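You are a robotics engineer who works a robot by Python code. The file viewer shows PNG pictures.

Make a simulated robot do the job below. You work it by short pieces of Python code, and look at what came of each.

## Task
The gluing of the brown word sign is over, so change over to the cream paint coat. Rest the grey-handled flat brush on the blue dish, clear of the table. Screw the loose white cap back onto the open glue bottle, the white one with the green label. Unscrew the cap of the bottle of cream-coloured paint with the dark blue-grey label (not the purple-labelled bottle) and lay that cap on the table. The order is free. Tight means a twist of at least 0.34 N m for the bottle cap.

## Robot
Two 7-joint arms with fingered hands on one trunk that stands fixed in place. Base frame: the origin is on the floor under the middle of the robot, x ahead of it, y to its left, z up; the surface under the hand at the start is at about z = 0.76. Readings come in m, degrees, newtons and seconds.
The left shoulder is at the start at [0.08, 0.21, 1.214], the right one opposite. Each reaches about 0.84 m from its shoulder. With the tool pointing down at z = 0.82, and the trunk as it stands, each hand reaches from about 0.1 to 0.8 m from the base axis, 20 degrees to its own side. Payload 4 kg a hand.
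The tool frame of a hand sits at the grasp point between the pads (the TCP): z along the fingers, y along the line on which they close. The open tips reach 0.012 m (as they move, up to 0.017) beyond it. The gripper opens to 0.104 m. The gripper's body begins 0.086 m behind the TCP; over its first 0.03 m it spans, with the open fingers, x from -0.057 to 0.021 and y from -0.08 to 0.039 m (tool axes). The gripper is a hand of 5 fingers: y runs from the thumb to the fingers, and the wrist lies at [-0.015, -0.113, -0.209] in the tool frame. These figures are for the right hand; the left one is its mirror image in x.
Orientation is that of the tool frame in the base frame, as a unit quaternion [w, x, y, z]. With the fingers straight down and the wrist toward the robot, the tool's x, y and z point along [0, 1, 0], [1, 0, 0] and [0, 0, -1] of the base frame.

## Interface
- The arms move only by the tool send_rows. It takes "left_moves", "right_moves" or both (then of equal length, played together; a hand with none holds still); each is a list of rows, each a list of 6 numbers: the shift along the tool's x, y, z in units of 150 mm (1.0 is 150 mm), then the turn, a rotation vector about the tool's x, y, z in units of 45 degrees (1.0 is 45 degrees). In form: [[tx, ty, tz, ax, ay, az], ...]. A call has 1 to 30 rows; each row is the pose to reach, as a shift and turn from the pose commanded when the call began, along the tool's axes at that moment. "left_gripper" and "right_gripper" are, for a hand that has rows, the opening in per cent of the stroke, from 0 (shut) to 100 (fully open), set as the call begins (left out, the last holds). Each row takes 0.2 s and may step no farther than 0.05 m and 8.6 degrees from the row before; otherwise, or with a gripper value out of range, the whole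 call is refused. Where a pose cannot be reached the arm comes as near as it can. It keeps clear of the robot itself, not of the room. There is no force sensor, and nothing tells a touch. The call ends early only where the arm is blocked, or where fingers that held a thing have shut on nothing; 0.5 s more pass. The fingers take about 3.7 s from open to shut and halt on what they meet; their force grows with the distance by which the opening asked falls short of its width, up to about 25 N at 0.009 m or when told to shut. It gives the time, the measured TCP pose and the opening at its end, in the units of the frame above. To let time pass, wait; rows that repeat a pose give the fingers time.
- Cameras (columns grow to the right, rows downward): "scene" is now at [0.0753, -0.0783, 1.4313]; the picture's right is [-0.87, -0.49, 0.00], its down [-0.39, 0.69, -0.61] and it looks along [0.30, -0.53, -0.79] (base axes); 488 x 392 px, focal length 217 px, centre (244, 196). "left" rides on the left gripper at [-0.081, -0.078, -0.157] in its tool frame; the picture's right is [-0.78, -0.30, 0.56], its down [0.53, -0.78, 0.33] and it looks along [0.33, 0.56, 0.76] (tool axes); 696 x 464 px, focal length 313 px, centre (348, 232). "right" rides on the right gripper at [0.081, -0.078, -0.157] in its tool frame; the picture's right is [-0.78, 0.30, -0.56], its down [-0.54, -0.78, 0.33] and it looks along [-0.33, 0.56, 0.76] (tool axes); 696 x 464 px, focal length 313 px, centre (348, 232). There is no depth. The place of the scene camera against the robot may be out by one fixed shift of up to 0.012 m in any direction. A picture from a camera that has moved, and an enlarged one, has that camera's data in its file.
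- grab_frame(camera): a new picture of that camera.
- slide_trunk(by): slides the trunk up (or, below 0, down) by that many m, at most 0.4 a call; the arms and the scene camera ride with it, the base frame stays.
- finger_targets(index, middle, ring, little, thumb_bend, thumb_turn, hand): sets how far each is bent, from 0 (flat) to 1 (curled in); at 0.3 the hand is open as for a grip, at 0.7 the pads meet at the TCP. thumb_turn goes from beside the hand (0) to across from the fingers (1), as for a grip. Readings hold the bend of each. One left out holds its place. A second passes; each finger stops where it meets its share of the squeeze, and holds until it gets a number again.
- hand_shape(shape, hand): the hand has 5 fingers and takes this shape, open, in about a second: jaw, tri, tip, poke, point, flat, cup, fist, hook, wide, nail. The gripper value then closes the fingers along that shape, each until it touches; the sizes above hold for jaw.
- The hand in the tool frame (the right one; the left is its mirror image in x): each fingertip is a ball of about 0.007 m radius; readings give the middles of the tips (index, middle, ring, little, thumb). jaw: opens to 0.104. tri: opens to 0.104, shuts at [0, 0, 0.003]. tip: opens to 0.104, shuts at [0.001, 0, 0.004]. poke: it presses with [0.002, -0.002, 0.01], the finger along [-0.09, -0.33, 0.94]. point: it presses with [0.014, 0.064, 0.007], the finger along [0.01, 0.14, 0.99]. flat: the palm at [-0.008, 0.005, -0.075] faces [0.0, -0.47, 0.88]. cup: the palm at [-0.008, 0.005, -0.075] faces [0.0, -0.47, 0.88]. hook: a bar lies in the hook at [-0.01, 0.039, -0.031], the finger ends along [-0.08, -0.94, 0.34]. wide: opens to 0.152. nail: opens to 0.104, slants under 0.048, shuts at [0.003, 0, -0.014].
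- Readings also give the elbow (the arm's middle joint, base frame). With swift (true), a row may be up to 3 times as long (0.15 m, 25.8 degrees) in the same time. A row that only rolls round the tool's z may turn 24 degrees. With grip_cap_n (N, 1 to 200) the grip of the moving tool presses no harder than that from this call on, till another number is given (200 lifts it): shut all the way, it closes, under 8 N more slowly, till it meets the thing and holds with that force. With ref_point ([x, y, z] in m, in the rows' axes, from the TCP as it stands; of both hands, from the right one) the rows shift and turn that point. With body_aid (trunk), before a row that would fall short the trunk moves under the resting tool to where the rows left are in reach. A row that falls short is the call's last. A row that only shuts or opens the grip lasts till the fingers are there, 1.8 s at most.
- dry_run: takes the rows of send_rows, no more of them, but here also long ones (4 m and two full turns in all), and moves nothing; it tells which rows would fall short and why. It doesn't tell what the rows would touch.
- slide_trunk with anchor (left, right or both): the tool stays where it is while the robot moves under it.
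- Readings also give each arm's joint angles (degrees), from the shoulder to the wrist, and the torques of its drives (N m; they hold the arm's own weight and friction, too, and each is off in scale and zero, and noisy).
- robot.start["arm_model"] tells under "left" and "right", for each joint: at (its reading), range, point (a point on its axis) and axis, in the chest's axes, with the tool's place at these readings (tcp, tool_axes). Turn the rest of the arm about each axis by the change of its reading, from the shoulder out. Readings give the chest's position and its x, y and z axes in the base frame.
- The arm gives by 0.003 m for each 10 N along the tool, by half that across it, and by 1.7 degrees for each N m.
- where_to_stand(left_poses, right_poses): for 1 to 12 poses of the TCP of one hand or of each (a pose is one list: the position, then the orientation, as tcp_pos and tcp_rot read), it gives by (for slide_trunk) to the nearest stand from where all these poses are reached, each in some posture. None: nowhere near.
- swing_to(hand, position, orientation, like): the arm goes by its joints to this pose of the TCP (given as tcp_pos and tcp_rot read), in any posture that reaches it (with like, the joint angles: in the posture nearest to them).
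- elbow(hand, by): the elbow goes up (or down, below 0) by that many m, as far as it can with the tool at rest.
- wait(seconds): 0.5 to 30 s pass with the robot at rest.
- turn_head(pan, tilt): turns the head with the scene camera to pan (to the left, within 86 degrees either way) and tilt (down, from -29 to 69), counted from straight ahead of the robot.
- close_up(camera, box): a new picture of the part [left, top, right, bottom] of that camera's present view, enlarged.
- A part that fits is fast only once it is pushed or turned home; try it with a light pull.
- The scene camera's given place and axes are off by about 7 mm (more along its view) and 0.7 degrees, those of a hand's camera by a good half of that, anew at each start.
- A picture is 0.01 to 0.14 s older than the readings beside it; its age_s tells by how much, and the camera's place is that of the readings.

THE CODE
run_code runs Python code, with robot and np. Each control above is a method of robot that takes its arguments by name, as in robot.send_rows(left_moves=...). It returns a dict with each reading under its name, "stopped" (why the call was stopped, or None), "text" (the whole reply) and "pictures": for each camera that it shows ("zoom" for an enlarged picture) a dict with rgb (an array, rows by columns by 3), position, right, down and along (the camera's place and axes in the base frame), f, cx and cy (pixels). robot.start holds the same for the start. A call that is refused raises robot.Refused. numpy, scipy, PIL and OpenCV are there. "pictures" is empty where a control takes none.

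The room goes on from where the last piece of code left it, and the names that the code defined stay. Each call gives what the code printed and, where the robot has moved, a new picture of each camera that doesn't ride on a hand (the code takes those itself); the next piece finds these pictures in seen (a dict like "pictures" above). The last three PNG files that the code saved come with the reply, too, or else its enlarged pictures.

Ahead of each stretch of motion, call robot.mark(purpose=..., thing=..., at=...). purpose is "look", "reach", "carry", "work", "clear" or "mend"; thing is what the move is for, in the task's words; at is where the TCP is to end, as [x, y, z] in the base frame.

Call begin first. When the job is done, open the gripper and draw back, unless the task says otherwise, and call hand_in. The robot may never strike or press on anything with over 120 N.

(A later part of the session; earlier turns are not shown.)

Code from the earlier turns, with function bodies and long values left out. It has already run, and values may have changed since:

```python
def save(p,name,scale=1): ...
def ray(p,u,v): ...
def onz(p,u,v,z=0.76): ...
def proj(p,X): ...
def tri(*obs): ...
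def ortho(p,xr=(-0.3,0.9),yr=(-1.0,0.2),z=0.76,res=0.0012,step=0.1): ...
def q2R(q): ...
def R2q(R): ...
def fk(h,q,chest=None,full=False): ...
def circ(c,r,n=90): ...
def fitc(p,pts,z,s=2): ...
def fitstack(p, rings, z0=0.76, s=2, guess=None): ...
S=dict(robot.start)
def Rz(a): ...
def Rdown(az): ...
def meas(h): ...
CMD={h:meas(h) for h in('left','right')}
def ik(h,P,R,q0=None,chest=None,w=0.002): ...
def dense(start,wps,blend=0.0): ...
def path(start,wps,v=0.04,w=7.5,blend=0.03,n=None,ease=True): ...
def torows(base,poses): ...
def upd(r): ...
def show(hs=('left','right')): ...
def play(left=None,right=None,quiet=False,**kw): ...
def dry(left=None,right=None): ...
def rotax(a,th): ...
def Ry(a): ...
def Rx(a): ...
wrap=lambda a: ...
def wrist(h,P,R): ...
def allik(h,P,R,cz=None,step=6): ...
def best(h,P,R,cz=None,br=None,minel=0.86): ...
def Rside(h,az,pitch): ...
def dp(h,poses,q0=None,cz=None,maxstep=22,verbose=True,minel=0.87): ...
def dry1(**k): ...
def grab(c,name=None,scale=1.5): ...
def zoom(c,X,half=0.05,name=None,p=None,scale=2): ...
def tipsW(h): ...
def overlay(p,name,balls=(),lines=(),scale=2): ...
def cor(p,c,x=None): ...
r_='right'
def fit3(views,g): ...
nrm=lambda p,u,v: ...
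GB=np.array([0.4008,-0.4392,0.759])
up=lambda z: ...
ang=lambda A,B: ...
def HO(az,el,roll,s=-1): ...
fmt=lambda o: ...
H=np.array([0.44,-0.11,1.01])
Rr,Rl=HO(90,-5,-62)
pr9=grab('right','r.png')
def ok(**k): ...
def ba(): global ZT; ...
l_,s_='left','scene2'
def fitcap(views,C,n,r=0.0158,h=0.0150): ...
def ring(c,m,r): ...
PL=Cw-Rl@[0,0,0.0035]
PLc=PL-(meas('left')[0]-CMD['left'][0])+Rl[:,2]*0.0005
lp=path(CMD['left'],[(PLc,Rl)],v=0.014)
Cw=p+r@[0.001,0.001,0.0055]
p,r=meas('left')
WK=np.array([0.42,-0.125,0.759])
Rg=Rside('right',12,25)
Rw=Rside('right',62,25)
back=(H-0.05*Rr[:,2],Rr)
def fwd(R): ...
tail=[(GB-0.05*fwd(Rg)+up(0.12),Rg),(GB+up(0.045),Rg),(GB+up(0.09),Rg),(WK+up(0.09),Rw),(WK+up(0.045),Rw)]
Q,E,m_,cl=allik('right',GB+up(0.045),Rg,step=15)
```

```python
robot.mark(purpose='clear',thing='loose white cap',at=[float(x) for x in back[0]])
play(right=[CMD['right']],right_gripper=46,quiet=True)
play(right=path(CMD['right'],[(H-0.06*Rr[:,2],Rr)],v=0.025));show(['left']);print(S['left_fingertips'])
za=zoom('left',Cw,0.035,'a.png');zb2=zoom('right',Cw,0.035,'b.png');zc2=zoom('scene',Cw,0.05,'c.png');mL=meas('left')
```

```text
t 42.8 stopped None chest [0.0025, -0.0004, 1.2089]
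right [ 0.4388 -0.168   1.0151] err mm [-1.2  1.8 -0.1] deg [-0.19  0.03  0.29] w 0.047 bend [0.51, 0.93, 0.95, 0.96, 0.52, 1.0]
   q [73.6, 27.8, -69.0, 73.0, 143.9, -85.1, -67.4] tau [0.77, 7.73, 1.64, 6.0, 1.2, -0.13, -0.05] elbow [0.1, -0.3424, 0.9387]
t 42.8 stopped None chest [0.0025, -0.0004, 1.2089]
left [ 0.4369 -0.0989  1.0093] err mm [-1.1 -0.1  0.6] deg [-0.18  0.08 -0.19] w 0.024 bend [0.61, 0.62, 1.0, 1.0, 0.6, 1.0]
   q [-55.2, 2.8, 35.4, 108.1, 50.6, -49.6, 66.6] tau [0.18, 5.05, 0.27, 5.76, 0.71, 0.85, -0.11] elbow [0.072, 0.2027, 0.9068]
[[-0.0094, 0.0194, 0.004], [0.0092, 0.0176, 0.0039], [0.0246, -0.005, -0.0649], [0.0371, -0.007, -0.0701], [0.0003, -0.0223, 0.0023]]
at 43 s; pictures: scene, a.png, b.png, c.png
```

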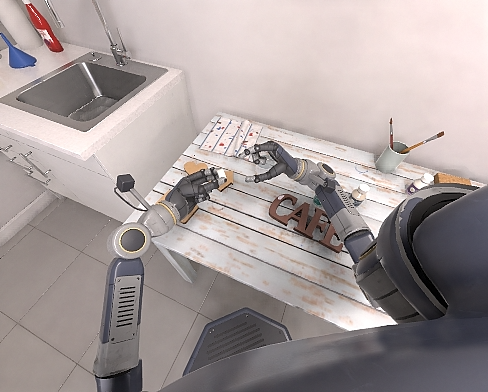

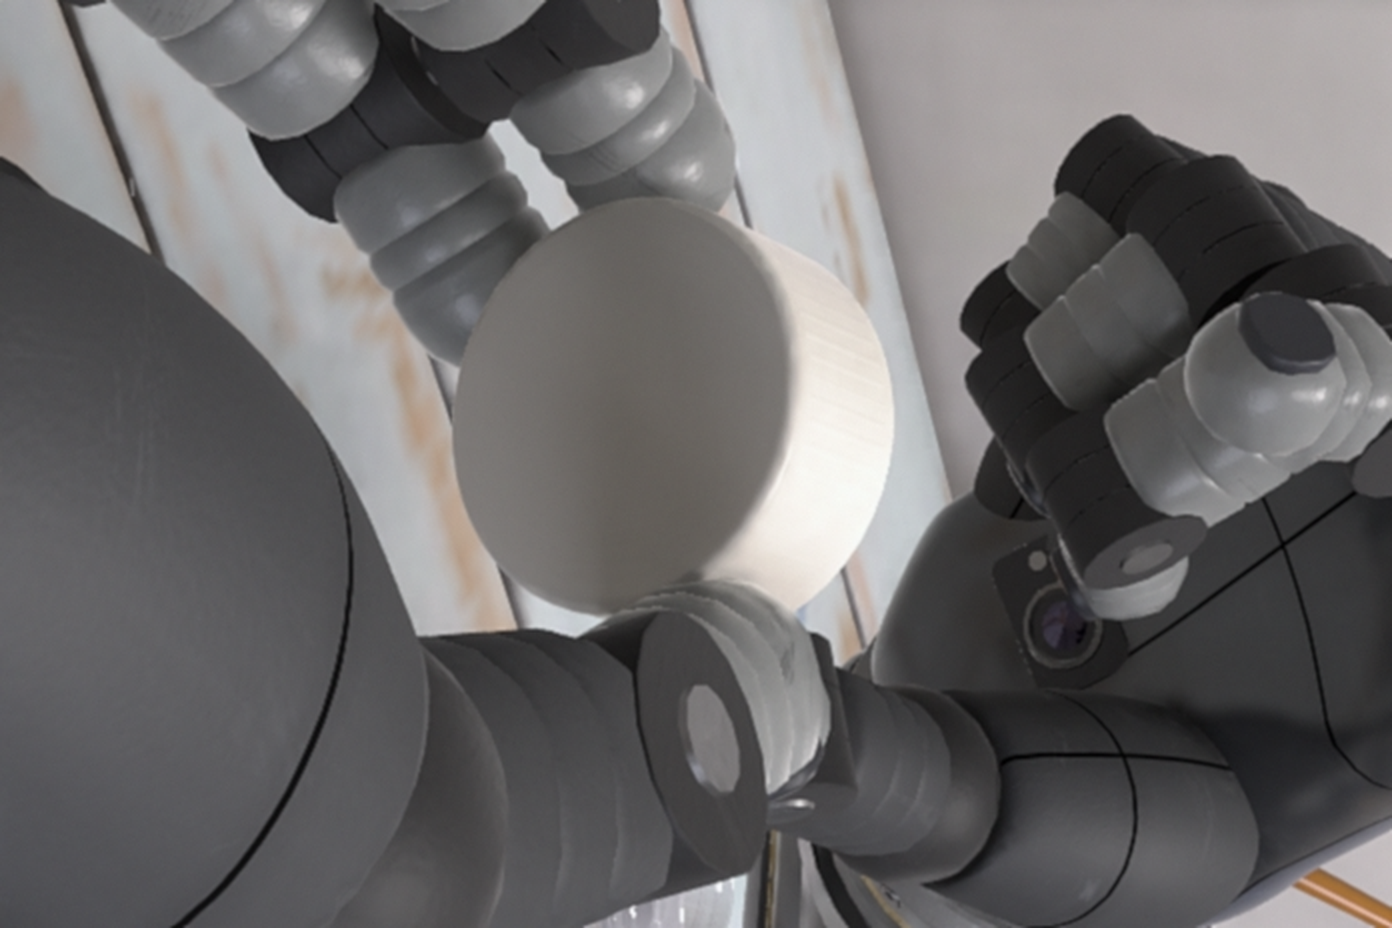

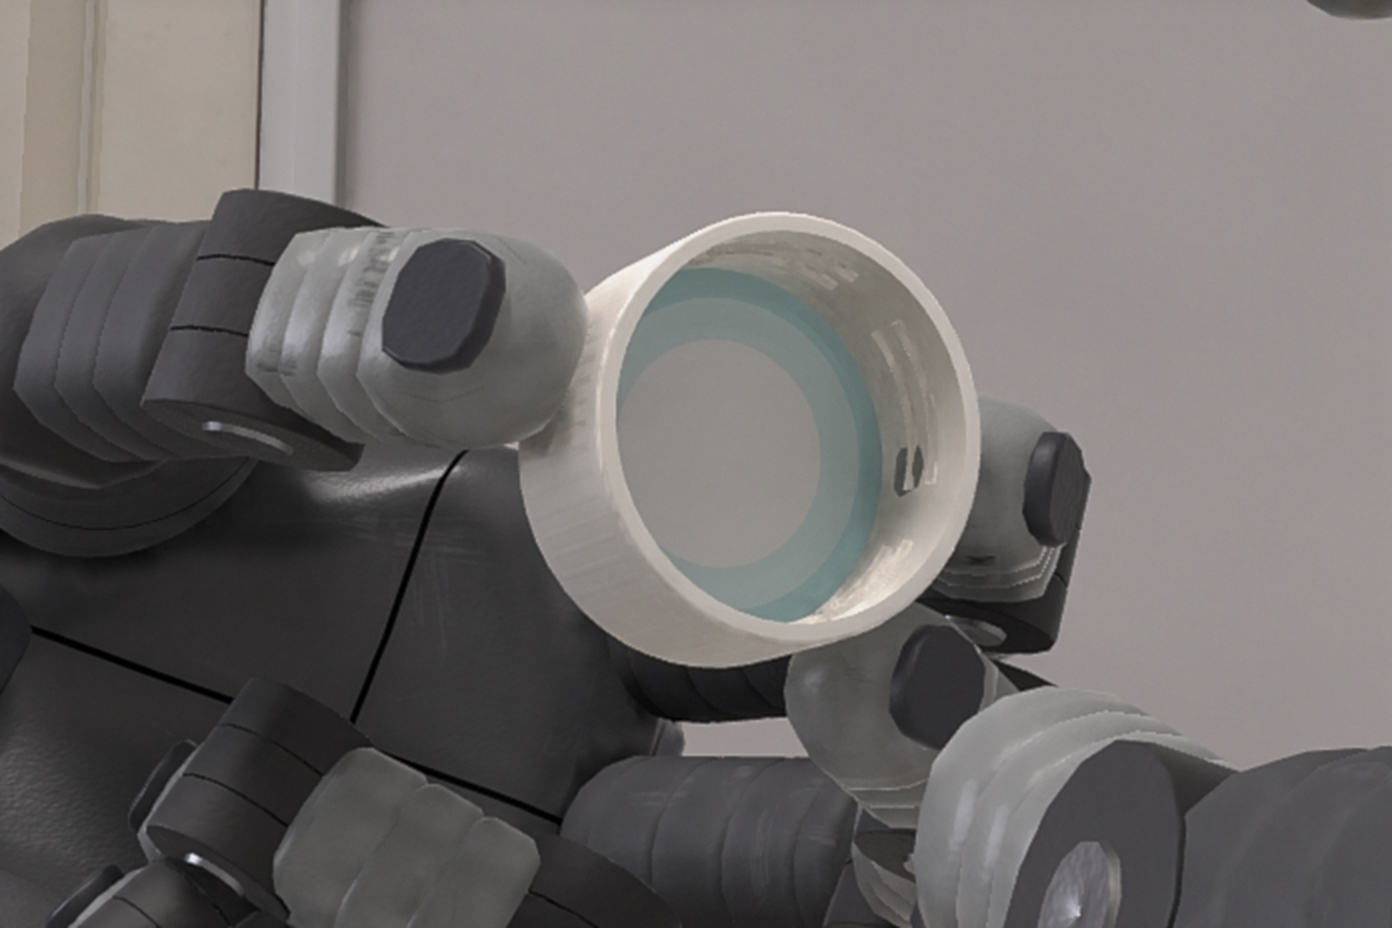

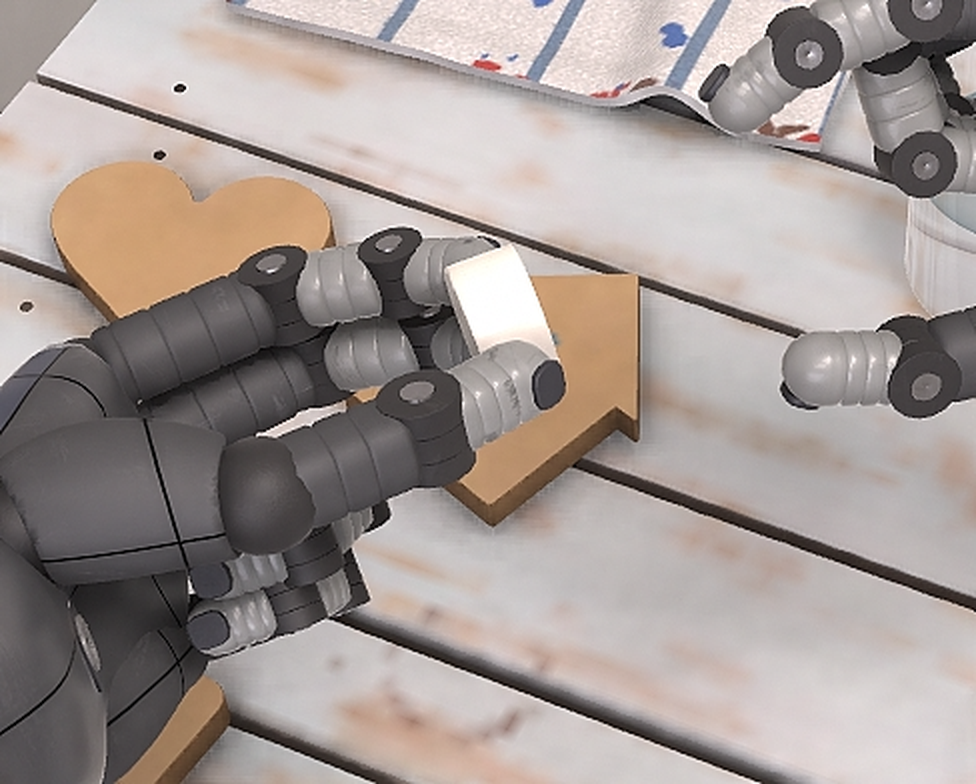

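```python
top=[(650,198),(730,220),(780,285),(793,360),(778,460),(730,540),(600,613),(520,585),(470,520),(452,435),(470,330),(530,247),(590,208)]
riml=[(830,272),(875,335),(894,420),(878,505),(830,580)]
rimr=[(780,211),(870,240),(945,315),(981,420),(965,530),(900,610),(800,641),(700,615),(630,540),(600,430),(615,325),(690,240)]
topr=[(520,470),(545,560),(610,635),(700,667)]
pL,rL=mL
for vs in([(cor(za,l_),top,1),(cor(za,l_),riml,-1)],[(cor(zb2,r_),rimr,-1),(cor(zb2,r_),topr,1)],[(cor(za,l_),top,1),(cor(za,l_),riml,-1),(cor(zb2,r_),rimr,-1),(cor(zb2,r_),topr,1)]):
    c,m=fitcap(vs,Cw,Rr[:,2],r=0.0155);print(rL.T@(c-pL),rL.T@m)
robot.mark(purpose='reach',thing='open glue bottle',at=[float(x) for x in GB+up(0.045)])
upd(robot.hand_shape(shape='jaw',hand='right'))
hov=GB-0.055*fwd(Rg)+up(0.14)
rp=path(CMD['right'],[(hov+[0.005,0.06,0.025],Rg),(hov,Rg)],v=0.04,w=7.5)
lp=path(CMD['left'],[(WK+[0,0.02,0.20],Rdown(0))],n=len(rp))
assert ok(left=lp,right=rp)
play(left=lp,right=rp,right_gripper=76);print(S['right_fingertips'])
pr12=grab('right','r.png');zz=zoom('scene',hov-up(0.05),0.15,'c.png')
```

```text
r,h [0.0155 0.015 ] max res mm 0.36
[-0.0014  0.0005  0.0062] [ 0.008   0.0053 -1.    ]
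r,h [0.0155 0.015 ] max res mm 0.28
[-0.0014  0.0004  0.0028] [ 0.0024  0.0127 -0.9999]
r,h [0.0155 0.0148] max res mm 0.98
[-0.0013 -0.0003  0.0049] [-0.0305  0.0174 -0.9994]
t 47.8 stopped None chest [0.0021, -0.0005, 1.2088]
left [ 0.4178 -0.1045  0.9599] err mm [-2.2  0.5  0.9] deg [-0.16 -0.16 -0.4 ] w 0.0241 bend [0.61, 0.62, 1.0, 1.0, 0.6, 1.0]
   q [-55.2, 36.3, 2.9, 95.6, -31.2, -104.3, 36.9] tau [0.43, 10.11, -0.28, 4.61, -0.25, 0.72, -0.08] elbow [0.1687, 0.0773, 0.9555]
right [ 0.3459 -0.4517  0.8995] err mm [-1.1 -0.8  0.5] deg [-0.21 -0.13  0.11] w 0.0785 bend [0.4, 0.4, 0.39, 0.42, 0.4, 0.99]
   q [86.4, -20.1, -8.9, 113.8, 59.8, -54.9, 3.8] tau [1.05, 1.6, -1.43, 7.54, 0.9, 0.58, -0.07] elbow [0.0681, -0.0857, 0.9328]
[[0.006, 0.0471, 0.004], [-0.0114, 0.0463, 0.0039], [-0.0269, 0.0474, 0.0016], [-0.0421, 0.0452, -0.0132], [0.0007, -0.048, 0.0038]]
at 48 s; pictures: scene, r.png, c.png
```

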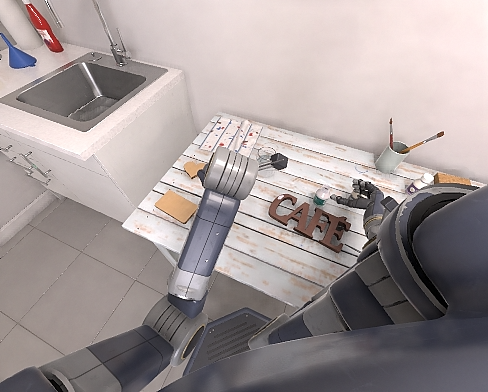

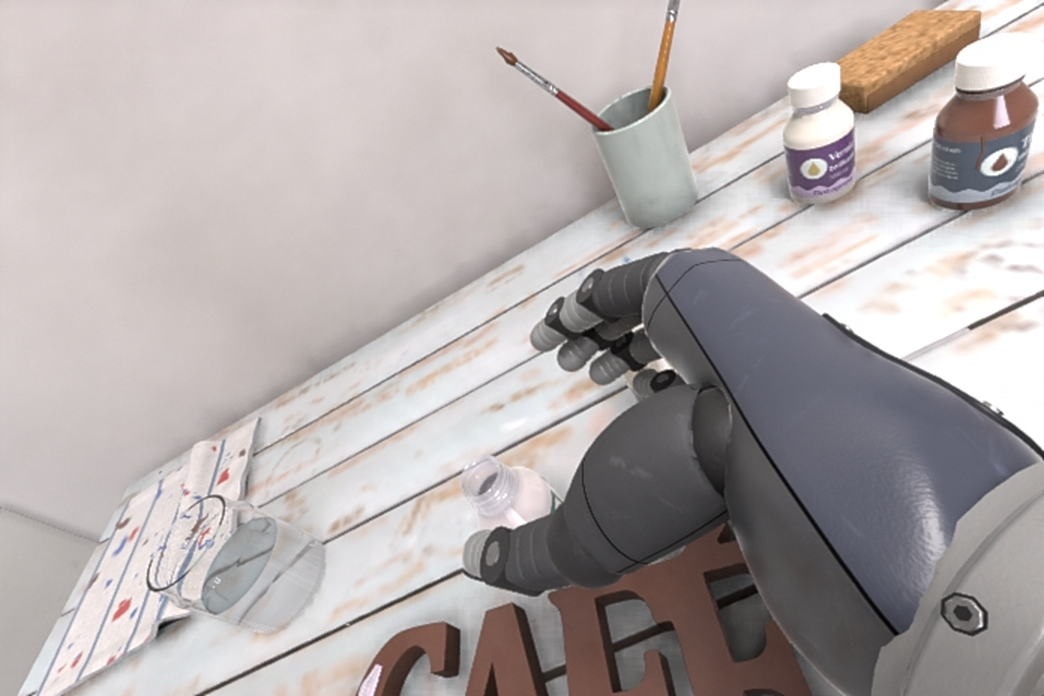

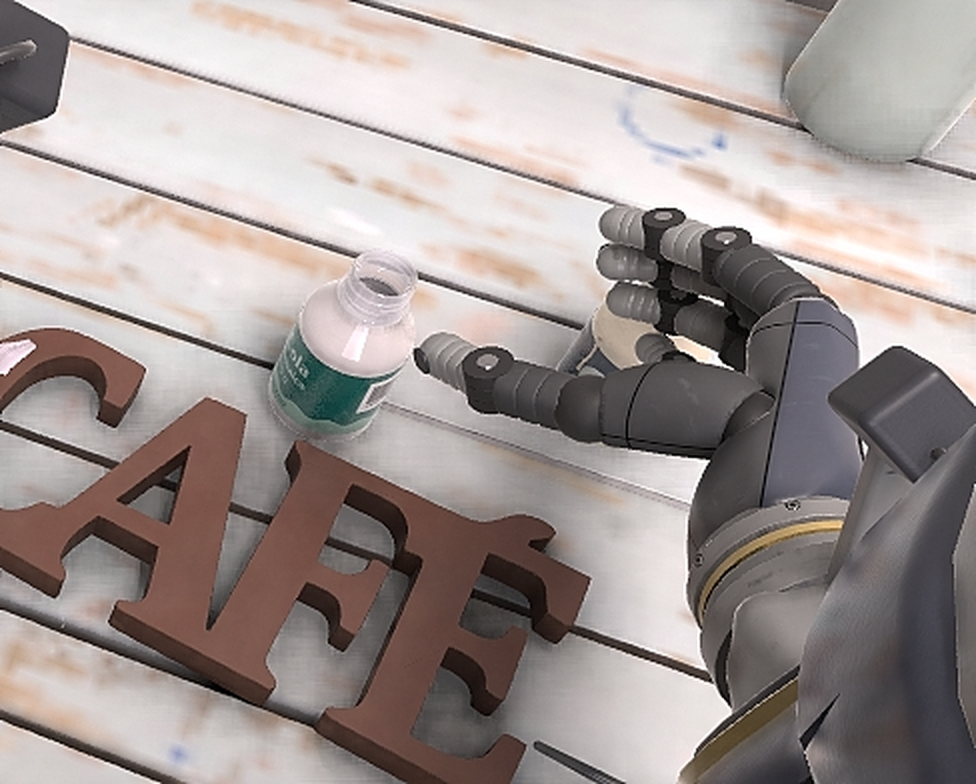

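```python
CAPL=np.array([-0.0013,0.0,0.0045])
print('brush end',onz(cor(zz,s_),535/2,373,0.80),onz(cor(pr9,r_),248/1.5,60/1.5,0.80),'neck',onz(cor(zz,s_),384/2,275/2,0.8505),onz(cor(pr12,r_),482/1.5,474/1.5,0.8505))
Pg=GB-0.002*fwd(Rg)+up(0.044)
rp=path(CMD['right'],[(Pg-0.02*fwd(Rg)+up(0.03),Rg),(Pg,Rg)],v=0.02,blend=0.015);assert ok(right=rp)
play(right=rp);print(tipsW('right'))
za=zoom('right',Pg+up(0.01),0.06,'a.png');zz=zoom('scene',Pg-0.06*fwd(Rg),0.13,'c.png')
```

```text
brush end [ 0.2232 -0.399   0.8   ] [ 0.2231 -0.4052  0.8   ] neck [ 0.3979 -0.4345  0.8505] [ 0.4021 -0.4389  0.8505]
t 49.7 stopped None chest [0.0013, -0.0008, 1.2096]
right [ 0.3974 -0.4388  0.8032] err mm [-1.4  1.1  0.2] deg [-0.21 -0.13  0.11] w 0.0785 bend [0.4, 0.4, 0.39, 0.42, 0.4, 0.99]
   q [82.4, -18.6, -16.5, 94.0, 70.5, -36.5, -13.0] tau [1.21, 1.62, -1.3, 7.64, 0.67, 0.19, -0.07] elbow [0.0607, -0.0998, 0.9291]
[[ 0.4133 -0.4835  0.8072]
 [ 0.4059 -0.4844  0.7914]
 [ 0.3977 -0.4873  0.7783]
 [ 0.3779 -0.4894  0.7708]
 [ 0.391  -0.3911  0.802 ]]
at 50 s; pictures: scene, a.png, c.png
```

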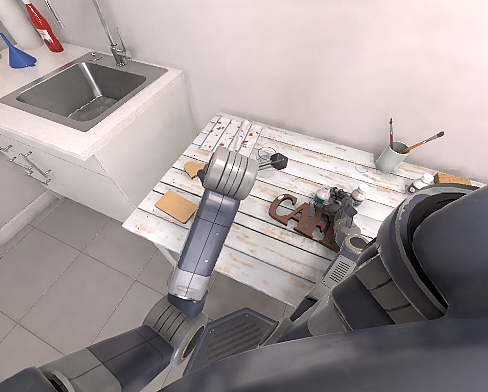

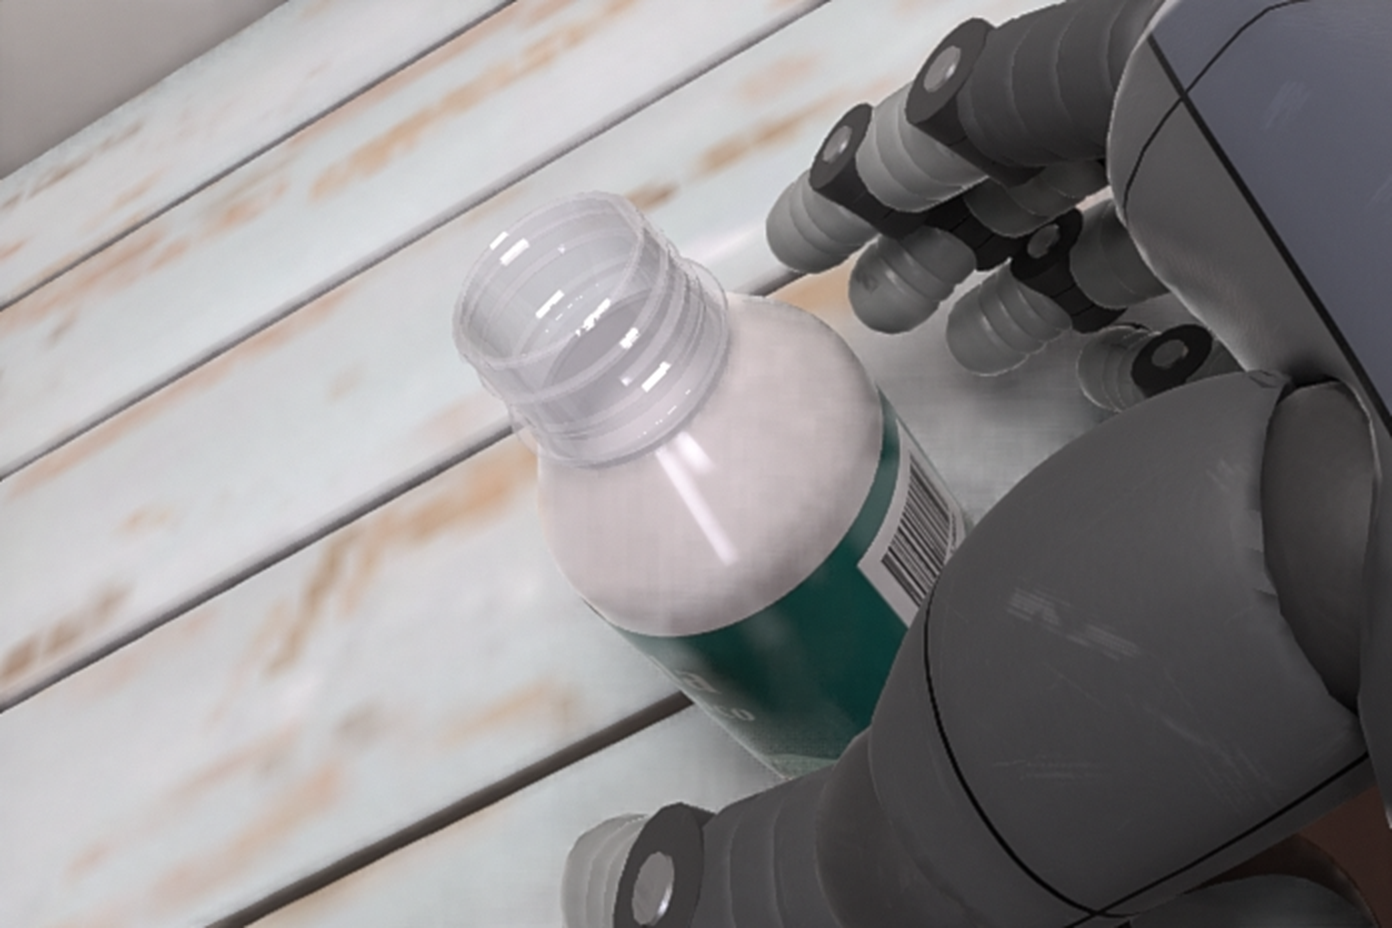

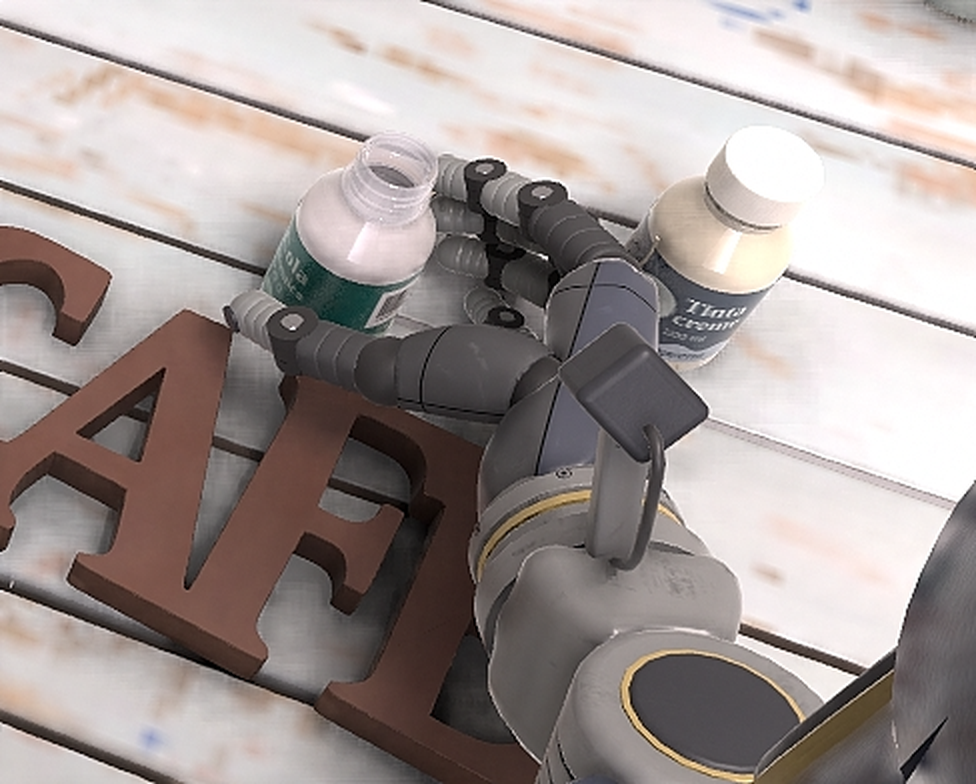

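```python
zg0=za;Pg2=Pg+0.0025*fwd(Rg)
play(right=[(Pg2,Rg)]*3,right_gripper=0,grip_cap_n=12);print(S['right_fingertips'])
za=zoom('right',Pg+up(0.01),0.06,'a.png');zz=zoom('scene',Pg,0.06,'c.png')
```

```text
t 50.8 stopped None chest [0.0012, -0.0007, 1.2096]
right [ 0.4002 -0.4378  0.8045] err mm [-1.1  1.6  1.5] deg [-0.39  0.01  0.14] w 0.0526 bend [0.49, 0.51, 0.49, 0.44, 0.5, 1.0]
   q [82.2, -18.6, -17.0, 94.3, 69.9, -36.0, -12.2] tau [1.23, 2.25, -1.18, 7.35, 0.75, 0.13, -0.11] elbow [0.0607, -0.0998, 0.9291]
[[0.005, 0.0337, 0.004], [-0.0113, 0.032, 0.0046], [-0.0273, 0.0349, -0.0002], [-0.042, 0.0431, -0.0124], [0.0001, -0.0342, 0.003]]
at 51 s; pictures: scene, a.png, c.png
```

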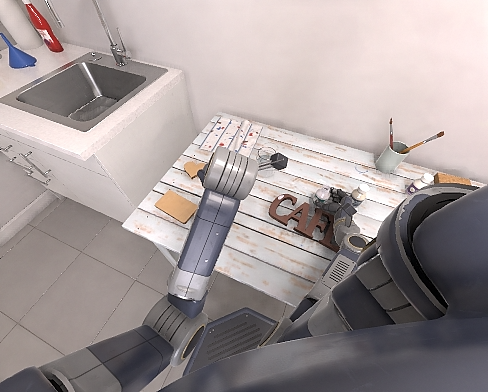

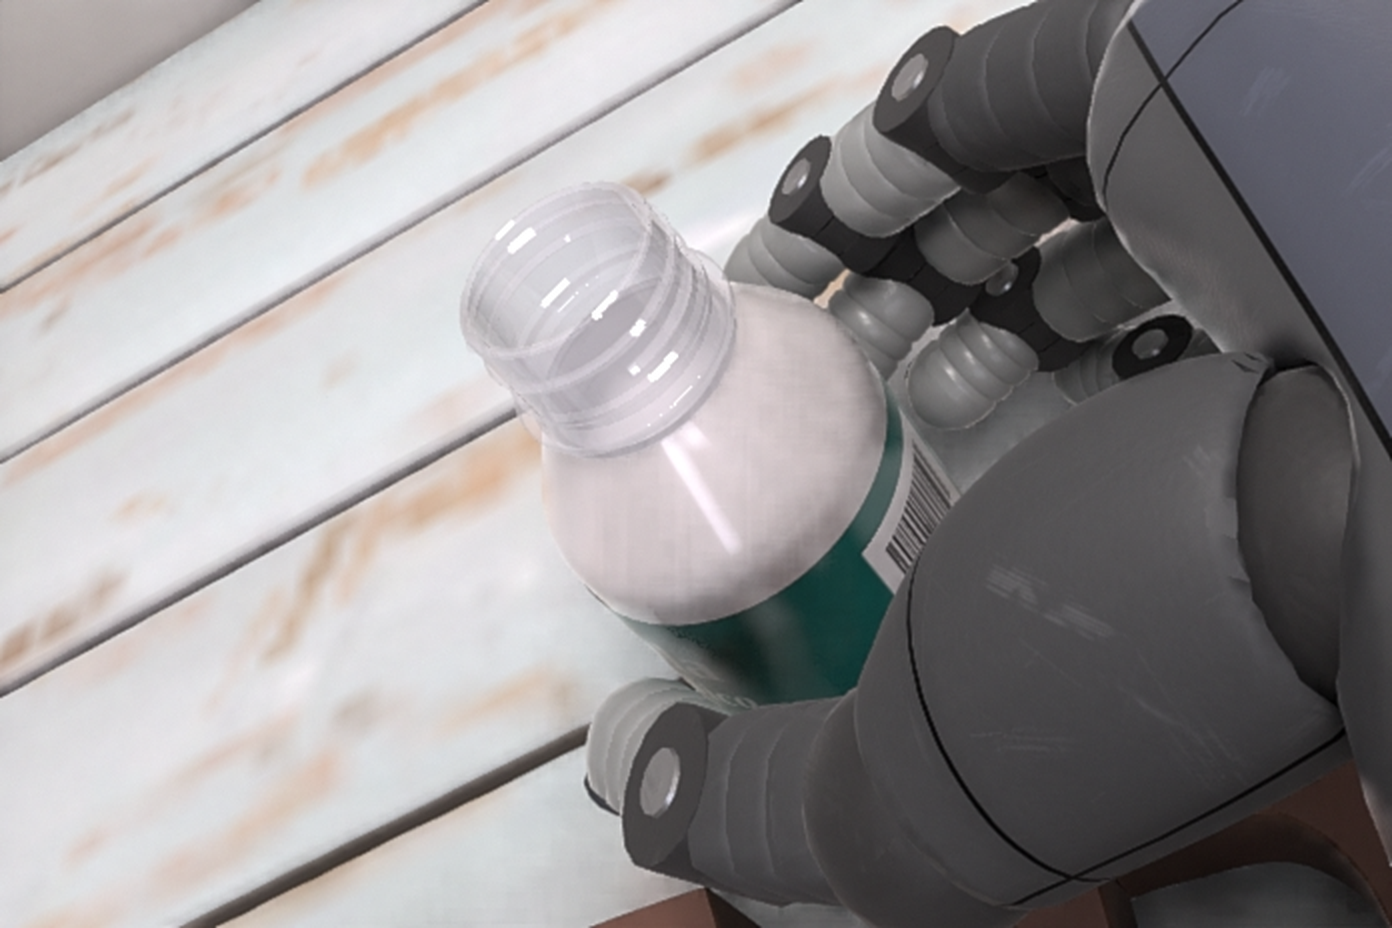

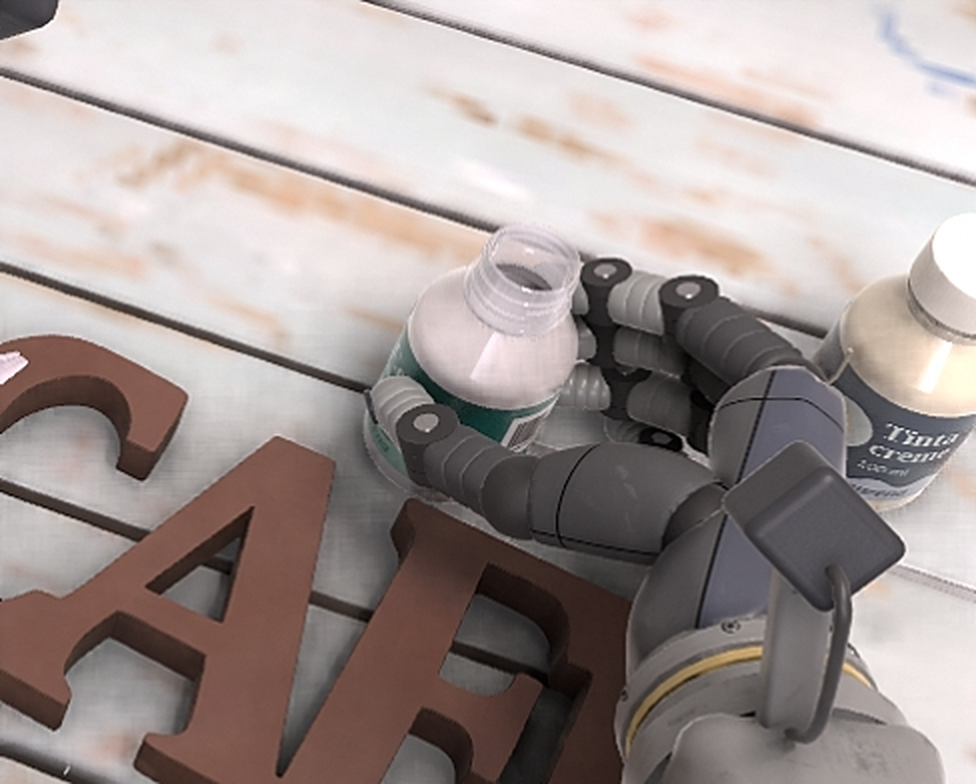

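```python
upd(robot.wait(seconds=0.5));show(['right']);print(S['right_fingertips'],tipsW('right'))
za=zoom('right',Pg+up(0.01),0.06,'a.png');zz=zoom('scene',Pg-0.03*fwd(Rg),0.1,'c.png')
```

```text
t 51.6 stopped None chest [0.0012, -0.0007, 1.2096]
right [ 0.4001 -0.4379  0.8045] err mm [-1.2  1.5  1.5] deg [-0.39  0.01  0.14] w 0.0429 bend [0.56, 0.55, 0.58, 0.44, 0.52, 1.0]
   q [82.2, -18.5, -17.0, 94.3, 69.9, -36.0, -12.2] tau [0.99, 1.91, -1.35, 7.32, 0.68, 0.01, -0.08] elbow [0.0607, -0.0998, 0.9291]
[[0.0059, 0.0247, 0.0042], [-0.0107, 0.0269, 0.0032], [-0.0266, 0.0219, 0.0015], [-0.043, 0.0425, -0.0111], [0.0002, -0.0322, 0.0028]] [[ 0.4115 -0.4607  0.8082]
 [ 0.4042 -0.4646  0.7936]
 [ 0.395  -0.4616  0.7799]
 [ 0.3814 -0.4856  0.7705]
 [ 0.3959 -0.4059  0.8033]]
at 52 s; pictures: scene, a.png, c.png
```

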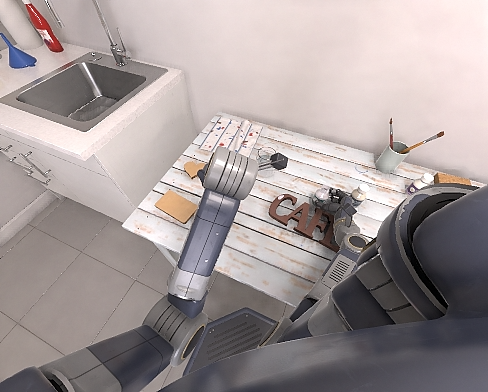

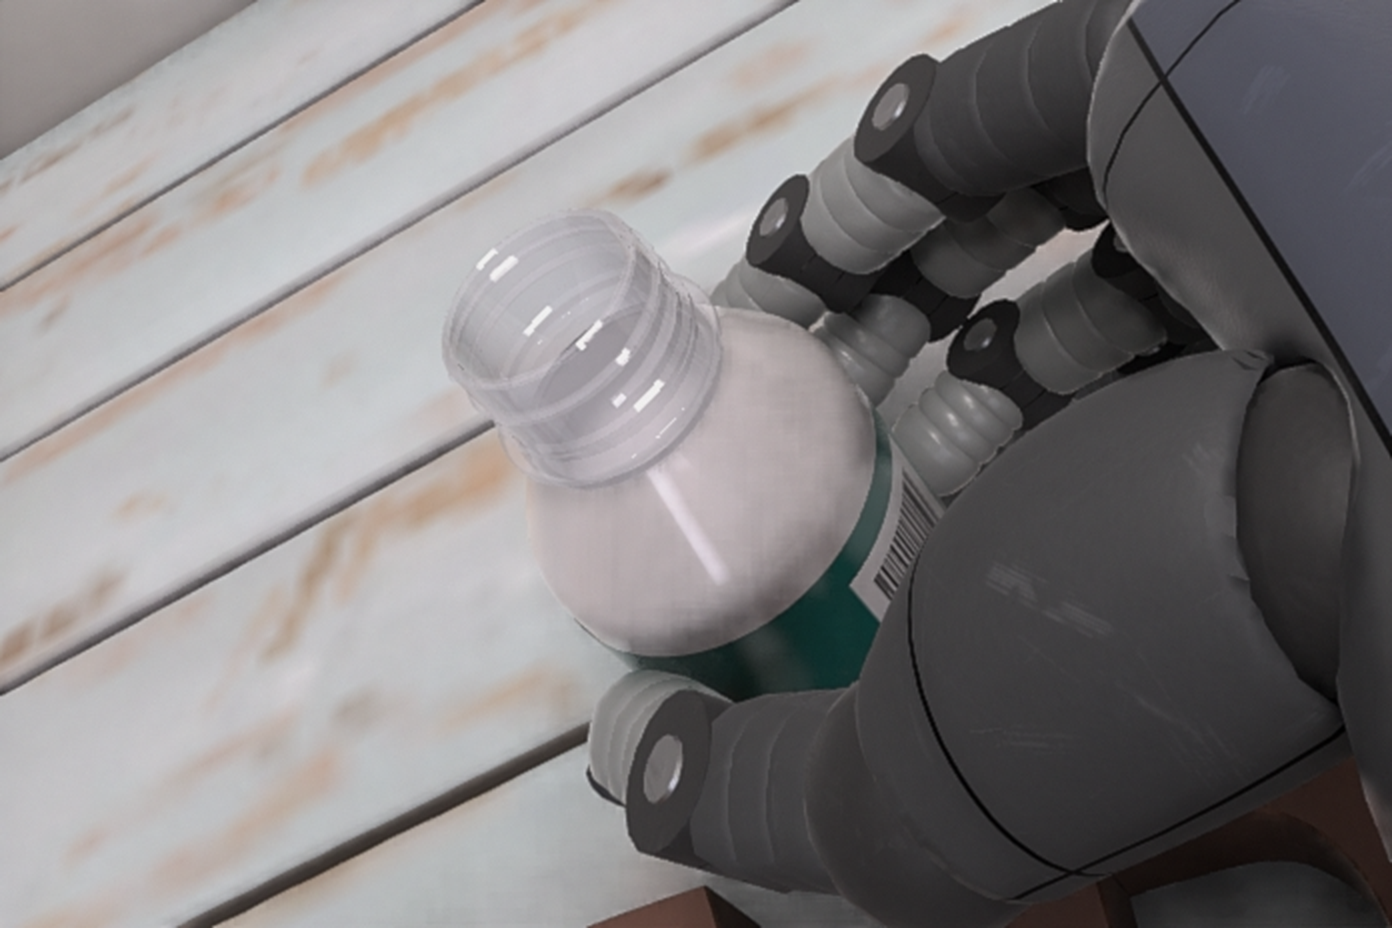

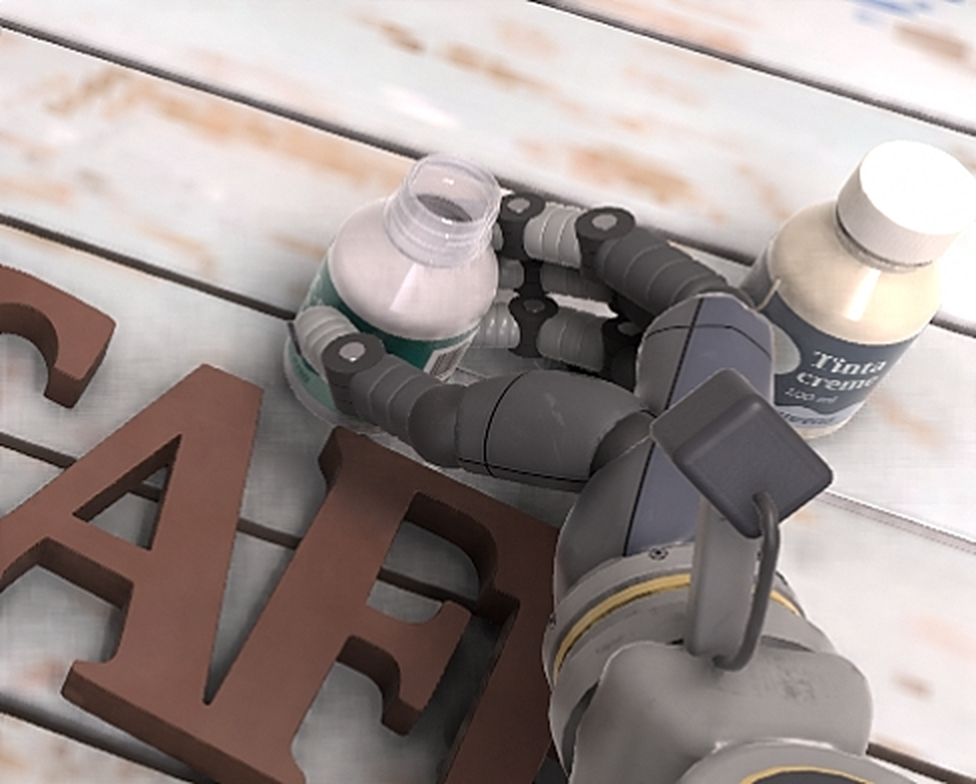

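```python
mg=meas('right');zg1=za
nk=[(590,209),(625,224),(633,262),(605,325),(550,372),(490,391),(452,375),(443,340),(465,285),(520,232)]
print(fitc(cor(zg1,r_),nk,0.8505),fitc(cor(zg0,r_),[(595,192),(632,207),(641,245),(612,307),(560,350),(500,370),(462,354),(453,320),(475,267),(530,215)],0.8505))
for az in(62,75,88):
    Rw=Rside('right',az,25);Pw=WK+up(0.044)
    rw=[(Pg2+up(0.04),Rg),(Pw+up(0.04),Rw),(Pw,Rw)]
    lw=[CMD['left']]*3+[(WK+up(0.092),Rdown(a)) for a in(0,-25,-50,-75,-100,-125,-140,-155,-75,0,20,40)]
    print(az);dry1(left=lw,right=rw)
```

```text
(array([ 0.4005, -0.4345,  0.0123]), np.float64(0.00012286215355789692)) (array([ 0.3997, -0.4364,  0.0123]), np.float64(0.00016047636238650763))
62
every row is in reach
75
every row is in reach
88
every row is in reach
at 52 s; pictures: scene
```

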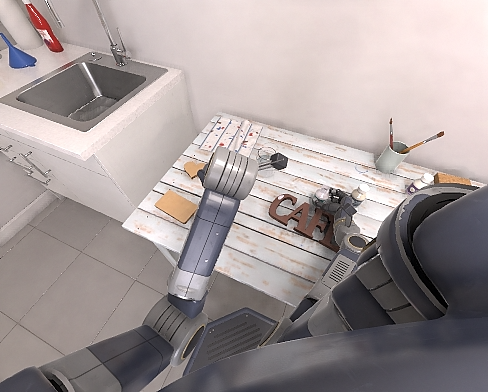

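```python
Rw=Rside('right',78,25);Pw=WK+up(0.044)
robot.mark(purpose='carry',thing='open glue bottle',at=[float(x) for x in Pw])
play(right=path(CMD['right'],[(Pg2+up(0.015),Rg)],v=0.008));print(S['right_fingertips'])
za=zoom('right',Pg+up(0.025),0.06,'a.png')
```

```text
t 52.6 stopped None chest [0.0014, -0.0008, 1.2096]
right [ 0.3983 -0.4403  0.8183] err mm [-3.  -0.9  0.3] deg [-0.4   0.1   0.15] w 0.0378 bend [0.56, 0.56, 0.59, 0.44, 0.55, 1.0]
   q [82.0, -18.8, -16.9, 97.2, 66.4, -36.8, -7.9] tau [1.21, 2.87, -1.19, 7.89, 0.99, 0.17, -0.04] elbow [0.0565, -0.0949, 0.9308]
[[0.0059, 0.0247, 0.0042], [-0.0112, 0.0246, 0.0042], [-0.0292, 0.0216, 0.0008], [-0.043, 0.0425, -0.0111], [0.0012, -0.0295, 0.0037]]
at 53 s; pictures: scene, a.png
```

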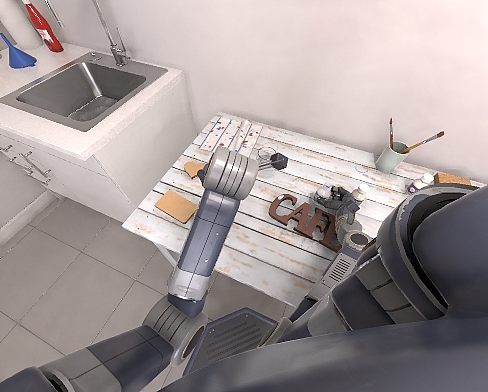

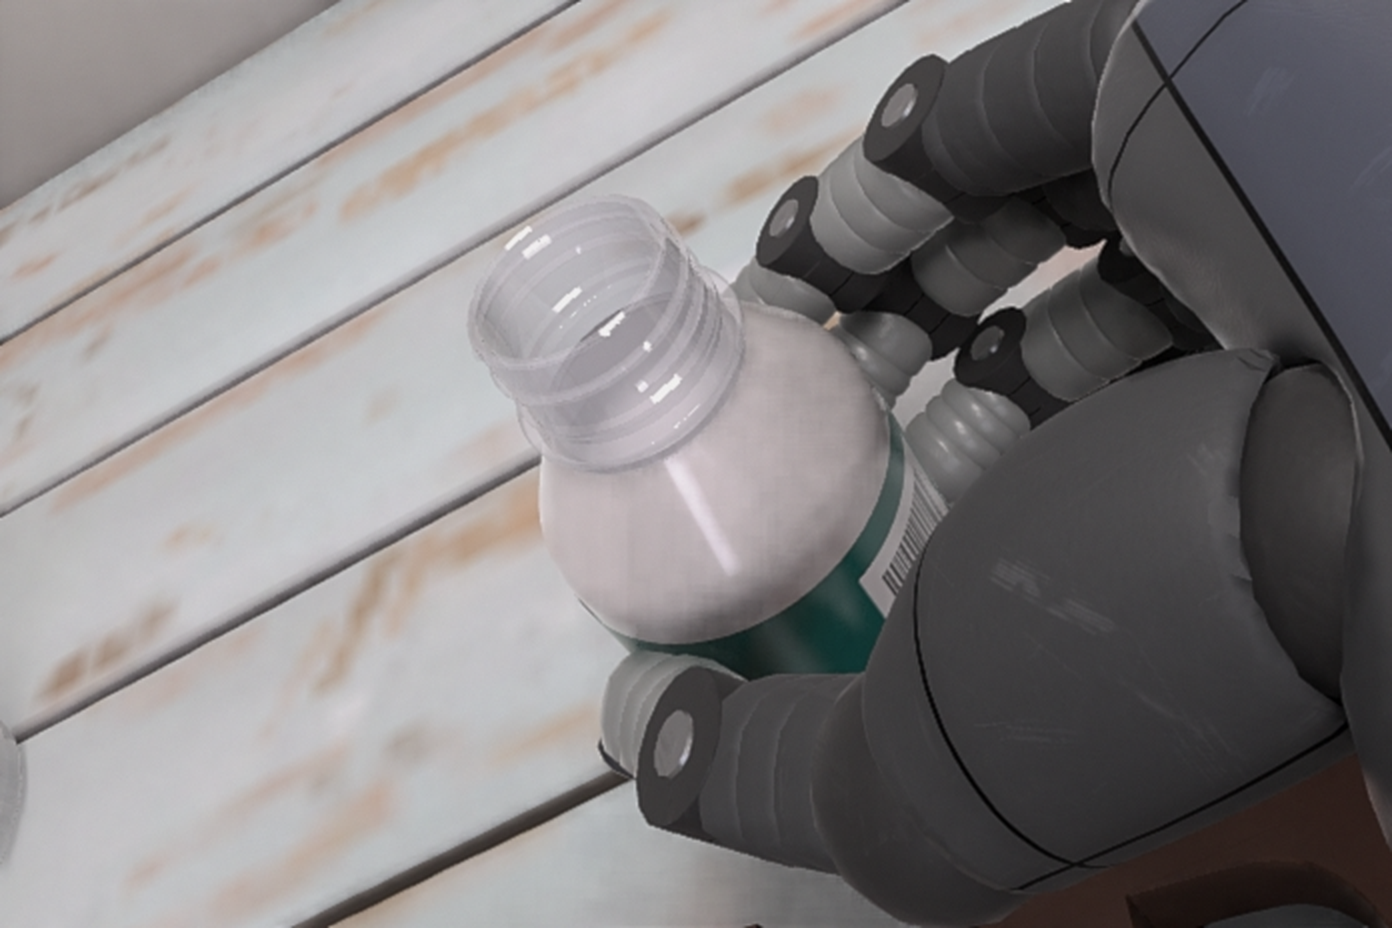

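```python
rp=path(CMD['right'],[(Pg2+up(0.045),Rg),(Pw+up(0.04)-0.015*fwd(Rw),Rw),(Pw+up(0.012),Rw)],v=0.025,w=6,blend=0.018)
rp+=[(Pw+up(0.005),Rw),(Pw,Rw)]
assert ok(right=rp)
play(right=rp);print(S['right_fingertips'])
play(right=[CMD['right']],right_gripper=0,grip_cap_n=200);print(S['right_fingertips'])
NK=WK+up(0.0915)
za=zoom('right',WK+up(0.06),0.05,'a.png');zl=zoom('left',WK+up(0.07),0.05,'b.png');zz=zoom('scene',WK+up(0.1),0.14,'c.png')
```

```text
t 56.5 stopped None chest [0.0014, -0.0004, 1.21]
right [ 0.4191 -0.123   0.8042] err mm [-0.9  2.   1.2] deg [ 0.02 -0.07  0.02] w 0.0379 bend [0.57, 0.56, 0.59, 0.44, 0.55, 1.0]
   q [62.2, -17.2, -26.9, 92.6, 65.7, -69.8, -22.6] tau [1.27, 1.64, -1.44, 6.44, 1.27, 0.05, -0.14] elbow [0.0244, -0.1222, 0.9288]
[[0.0056, 0.0245, 0.0041], [-0.0112, 0.0246, 0.0042], [-0.0275, 0.0225, -0.0002], [-0.043, 0.0425, -0.0111], [0.0001, -0.0304, 0.0033]]
t 57.2 stopped None chest [0.0014, -0.0004, 1.2099]
right [ 0.4192 -0.1234  0.804 ] err mm [-0.8  1.6  1. ] deg [ 0.02 -0.07  0.02] w 0.0358 bend [0.57, 0.57, 0.59, 0.46, 0.55, 1.0]
   q [62.3, -17.2, -26.9, 92.6, 65.6, -69.8, -22.6] tau [1.09, 1.09, -1.45, 6.86, 1.29, -0.17, -0.09] elbow [0.0244, -0.1222, 0.9288]
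[[0.0056, 0.0245, 0.0041], [-0.0112, 0.0242, 0.003], [-0.0266, 0.0209, -0.0005], [-0.0435, 0.0408, -0.0121], [-0.0004, -0.0289, 0.0032]]
at 57 s; pictures: scene, a.png, b.png, c.png
```

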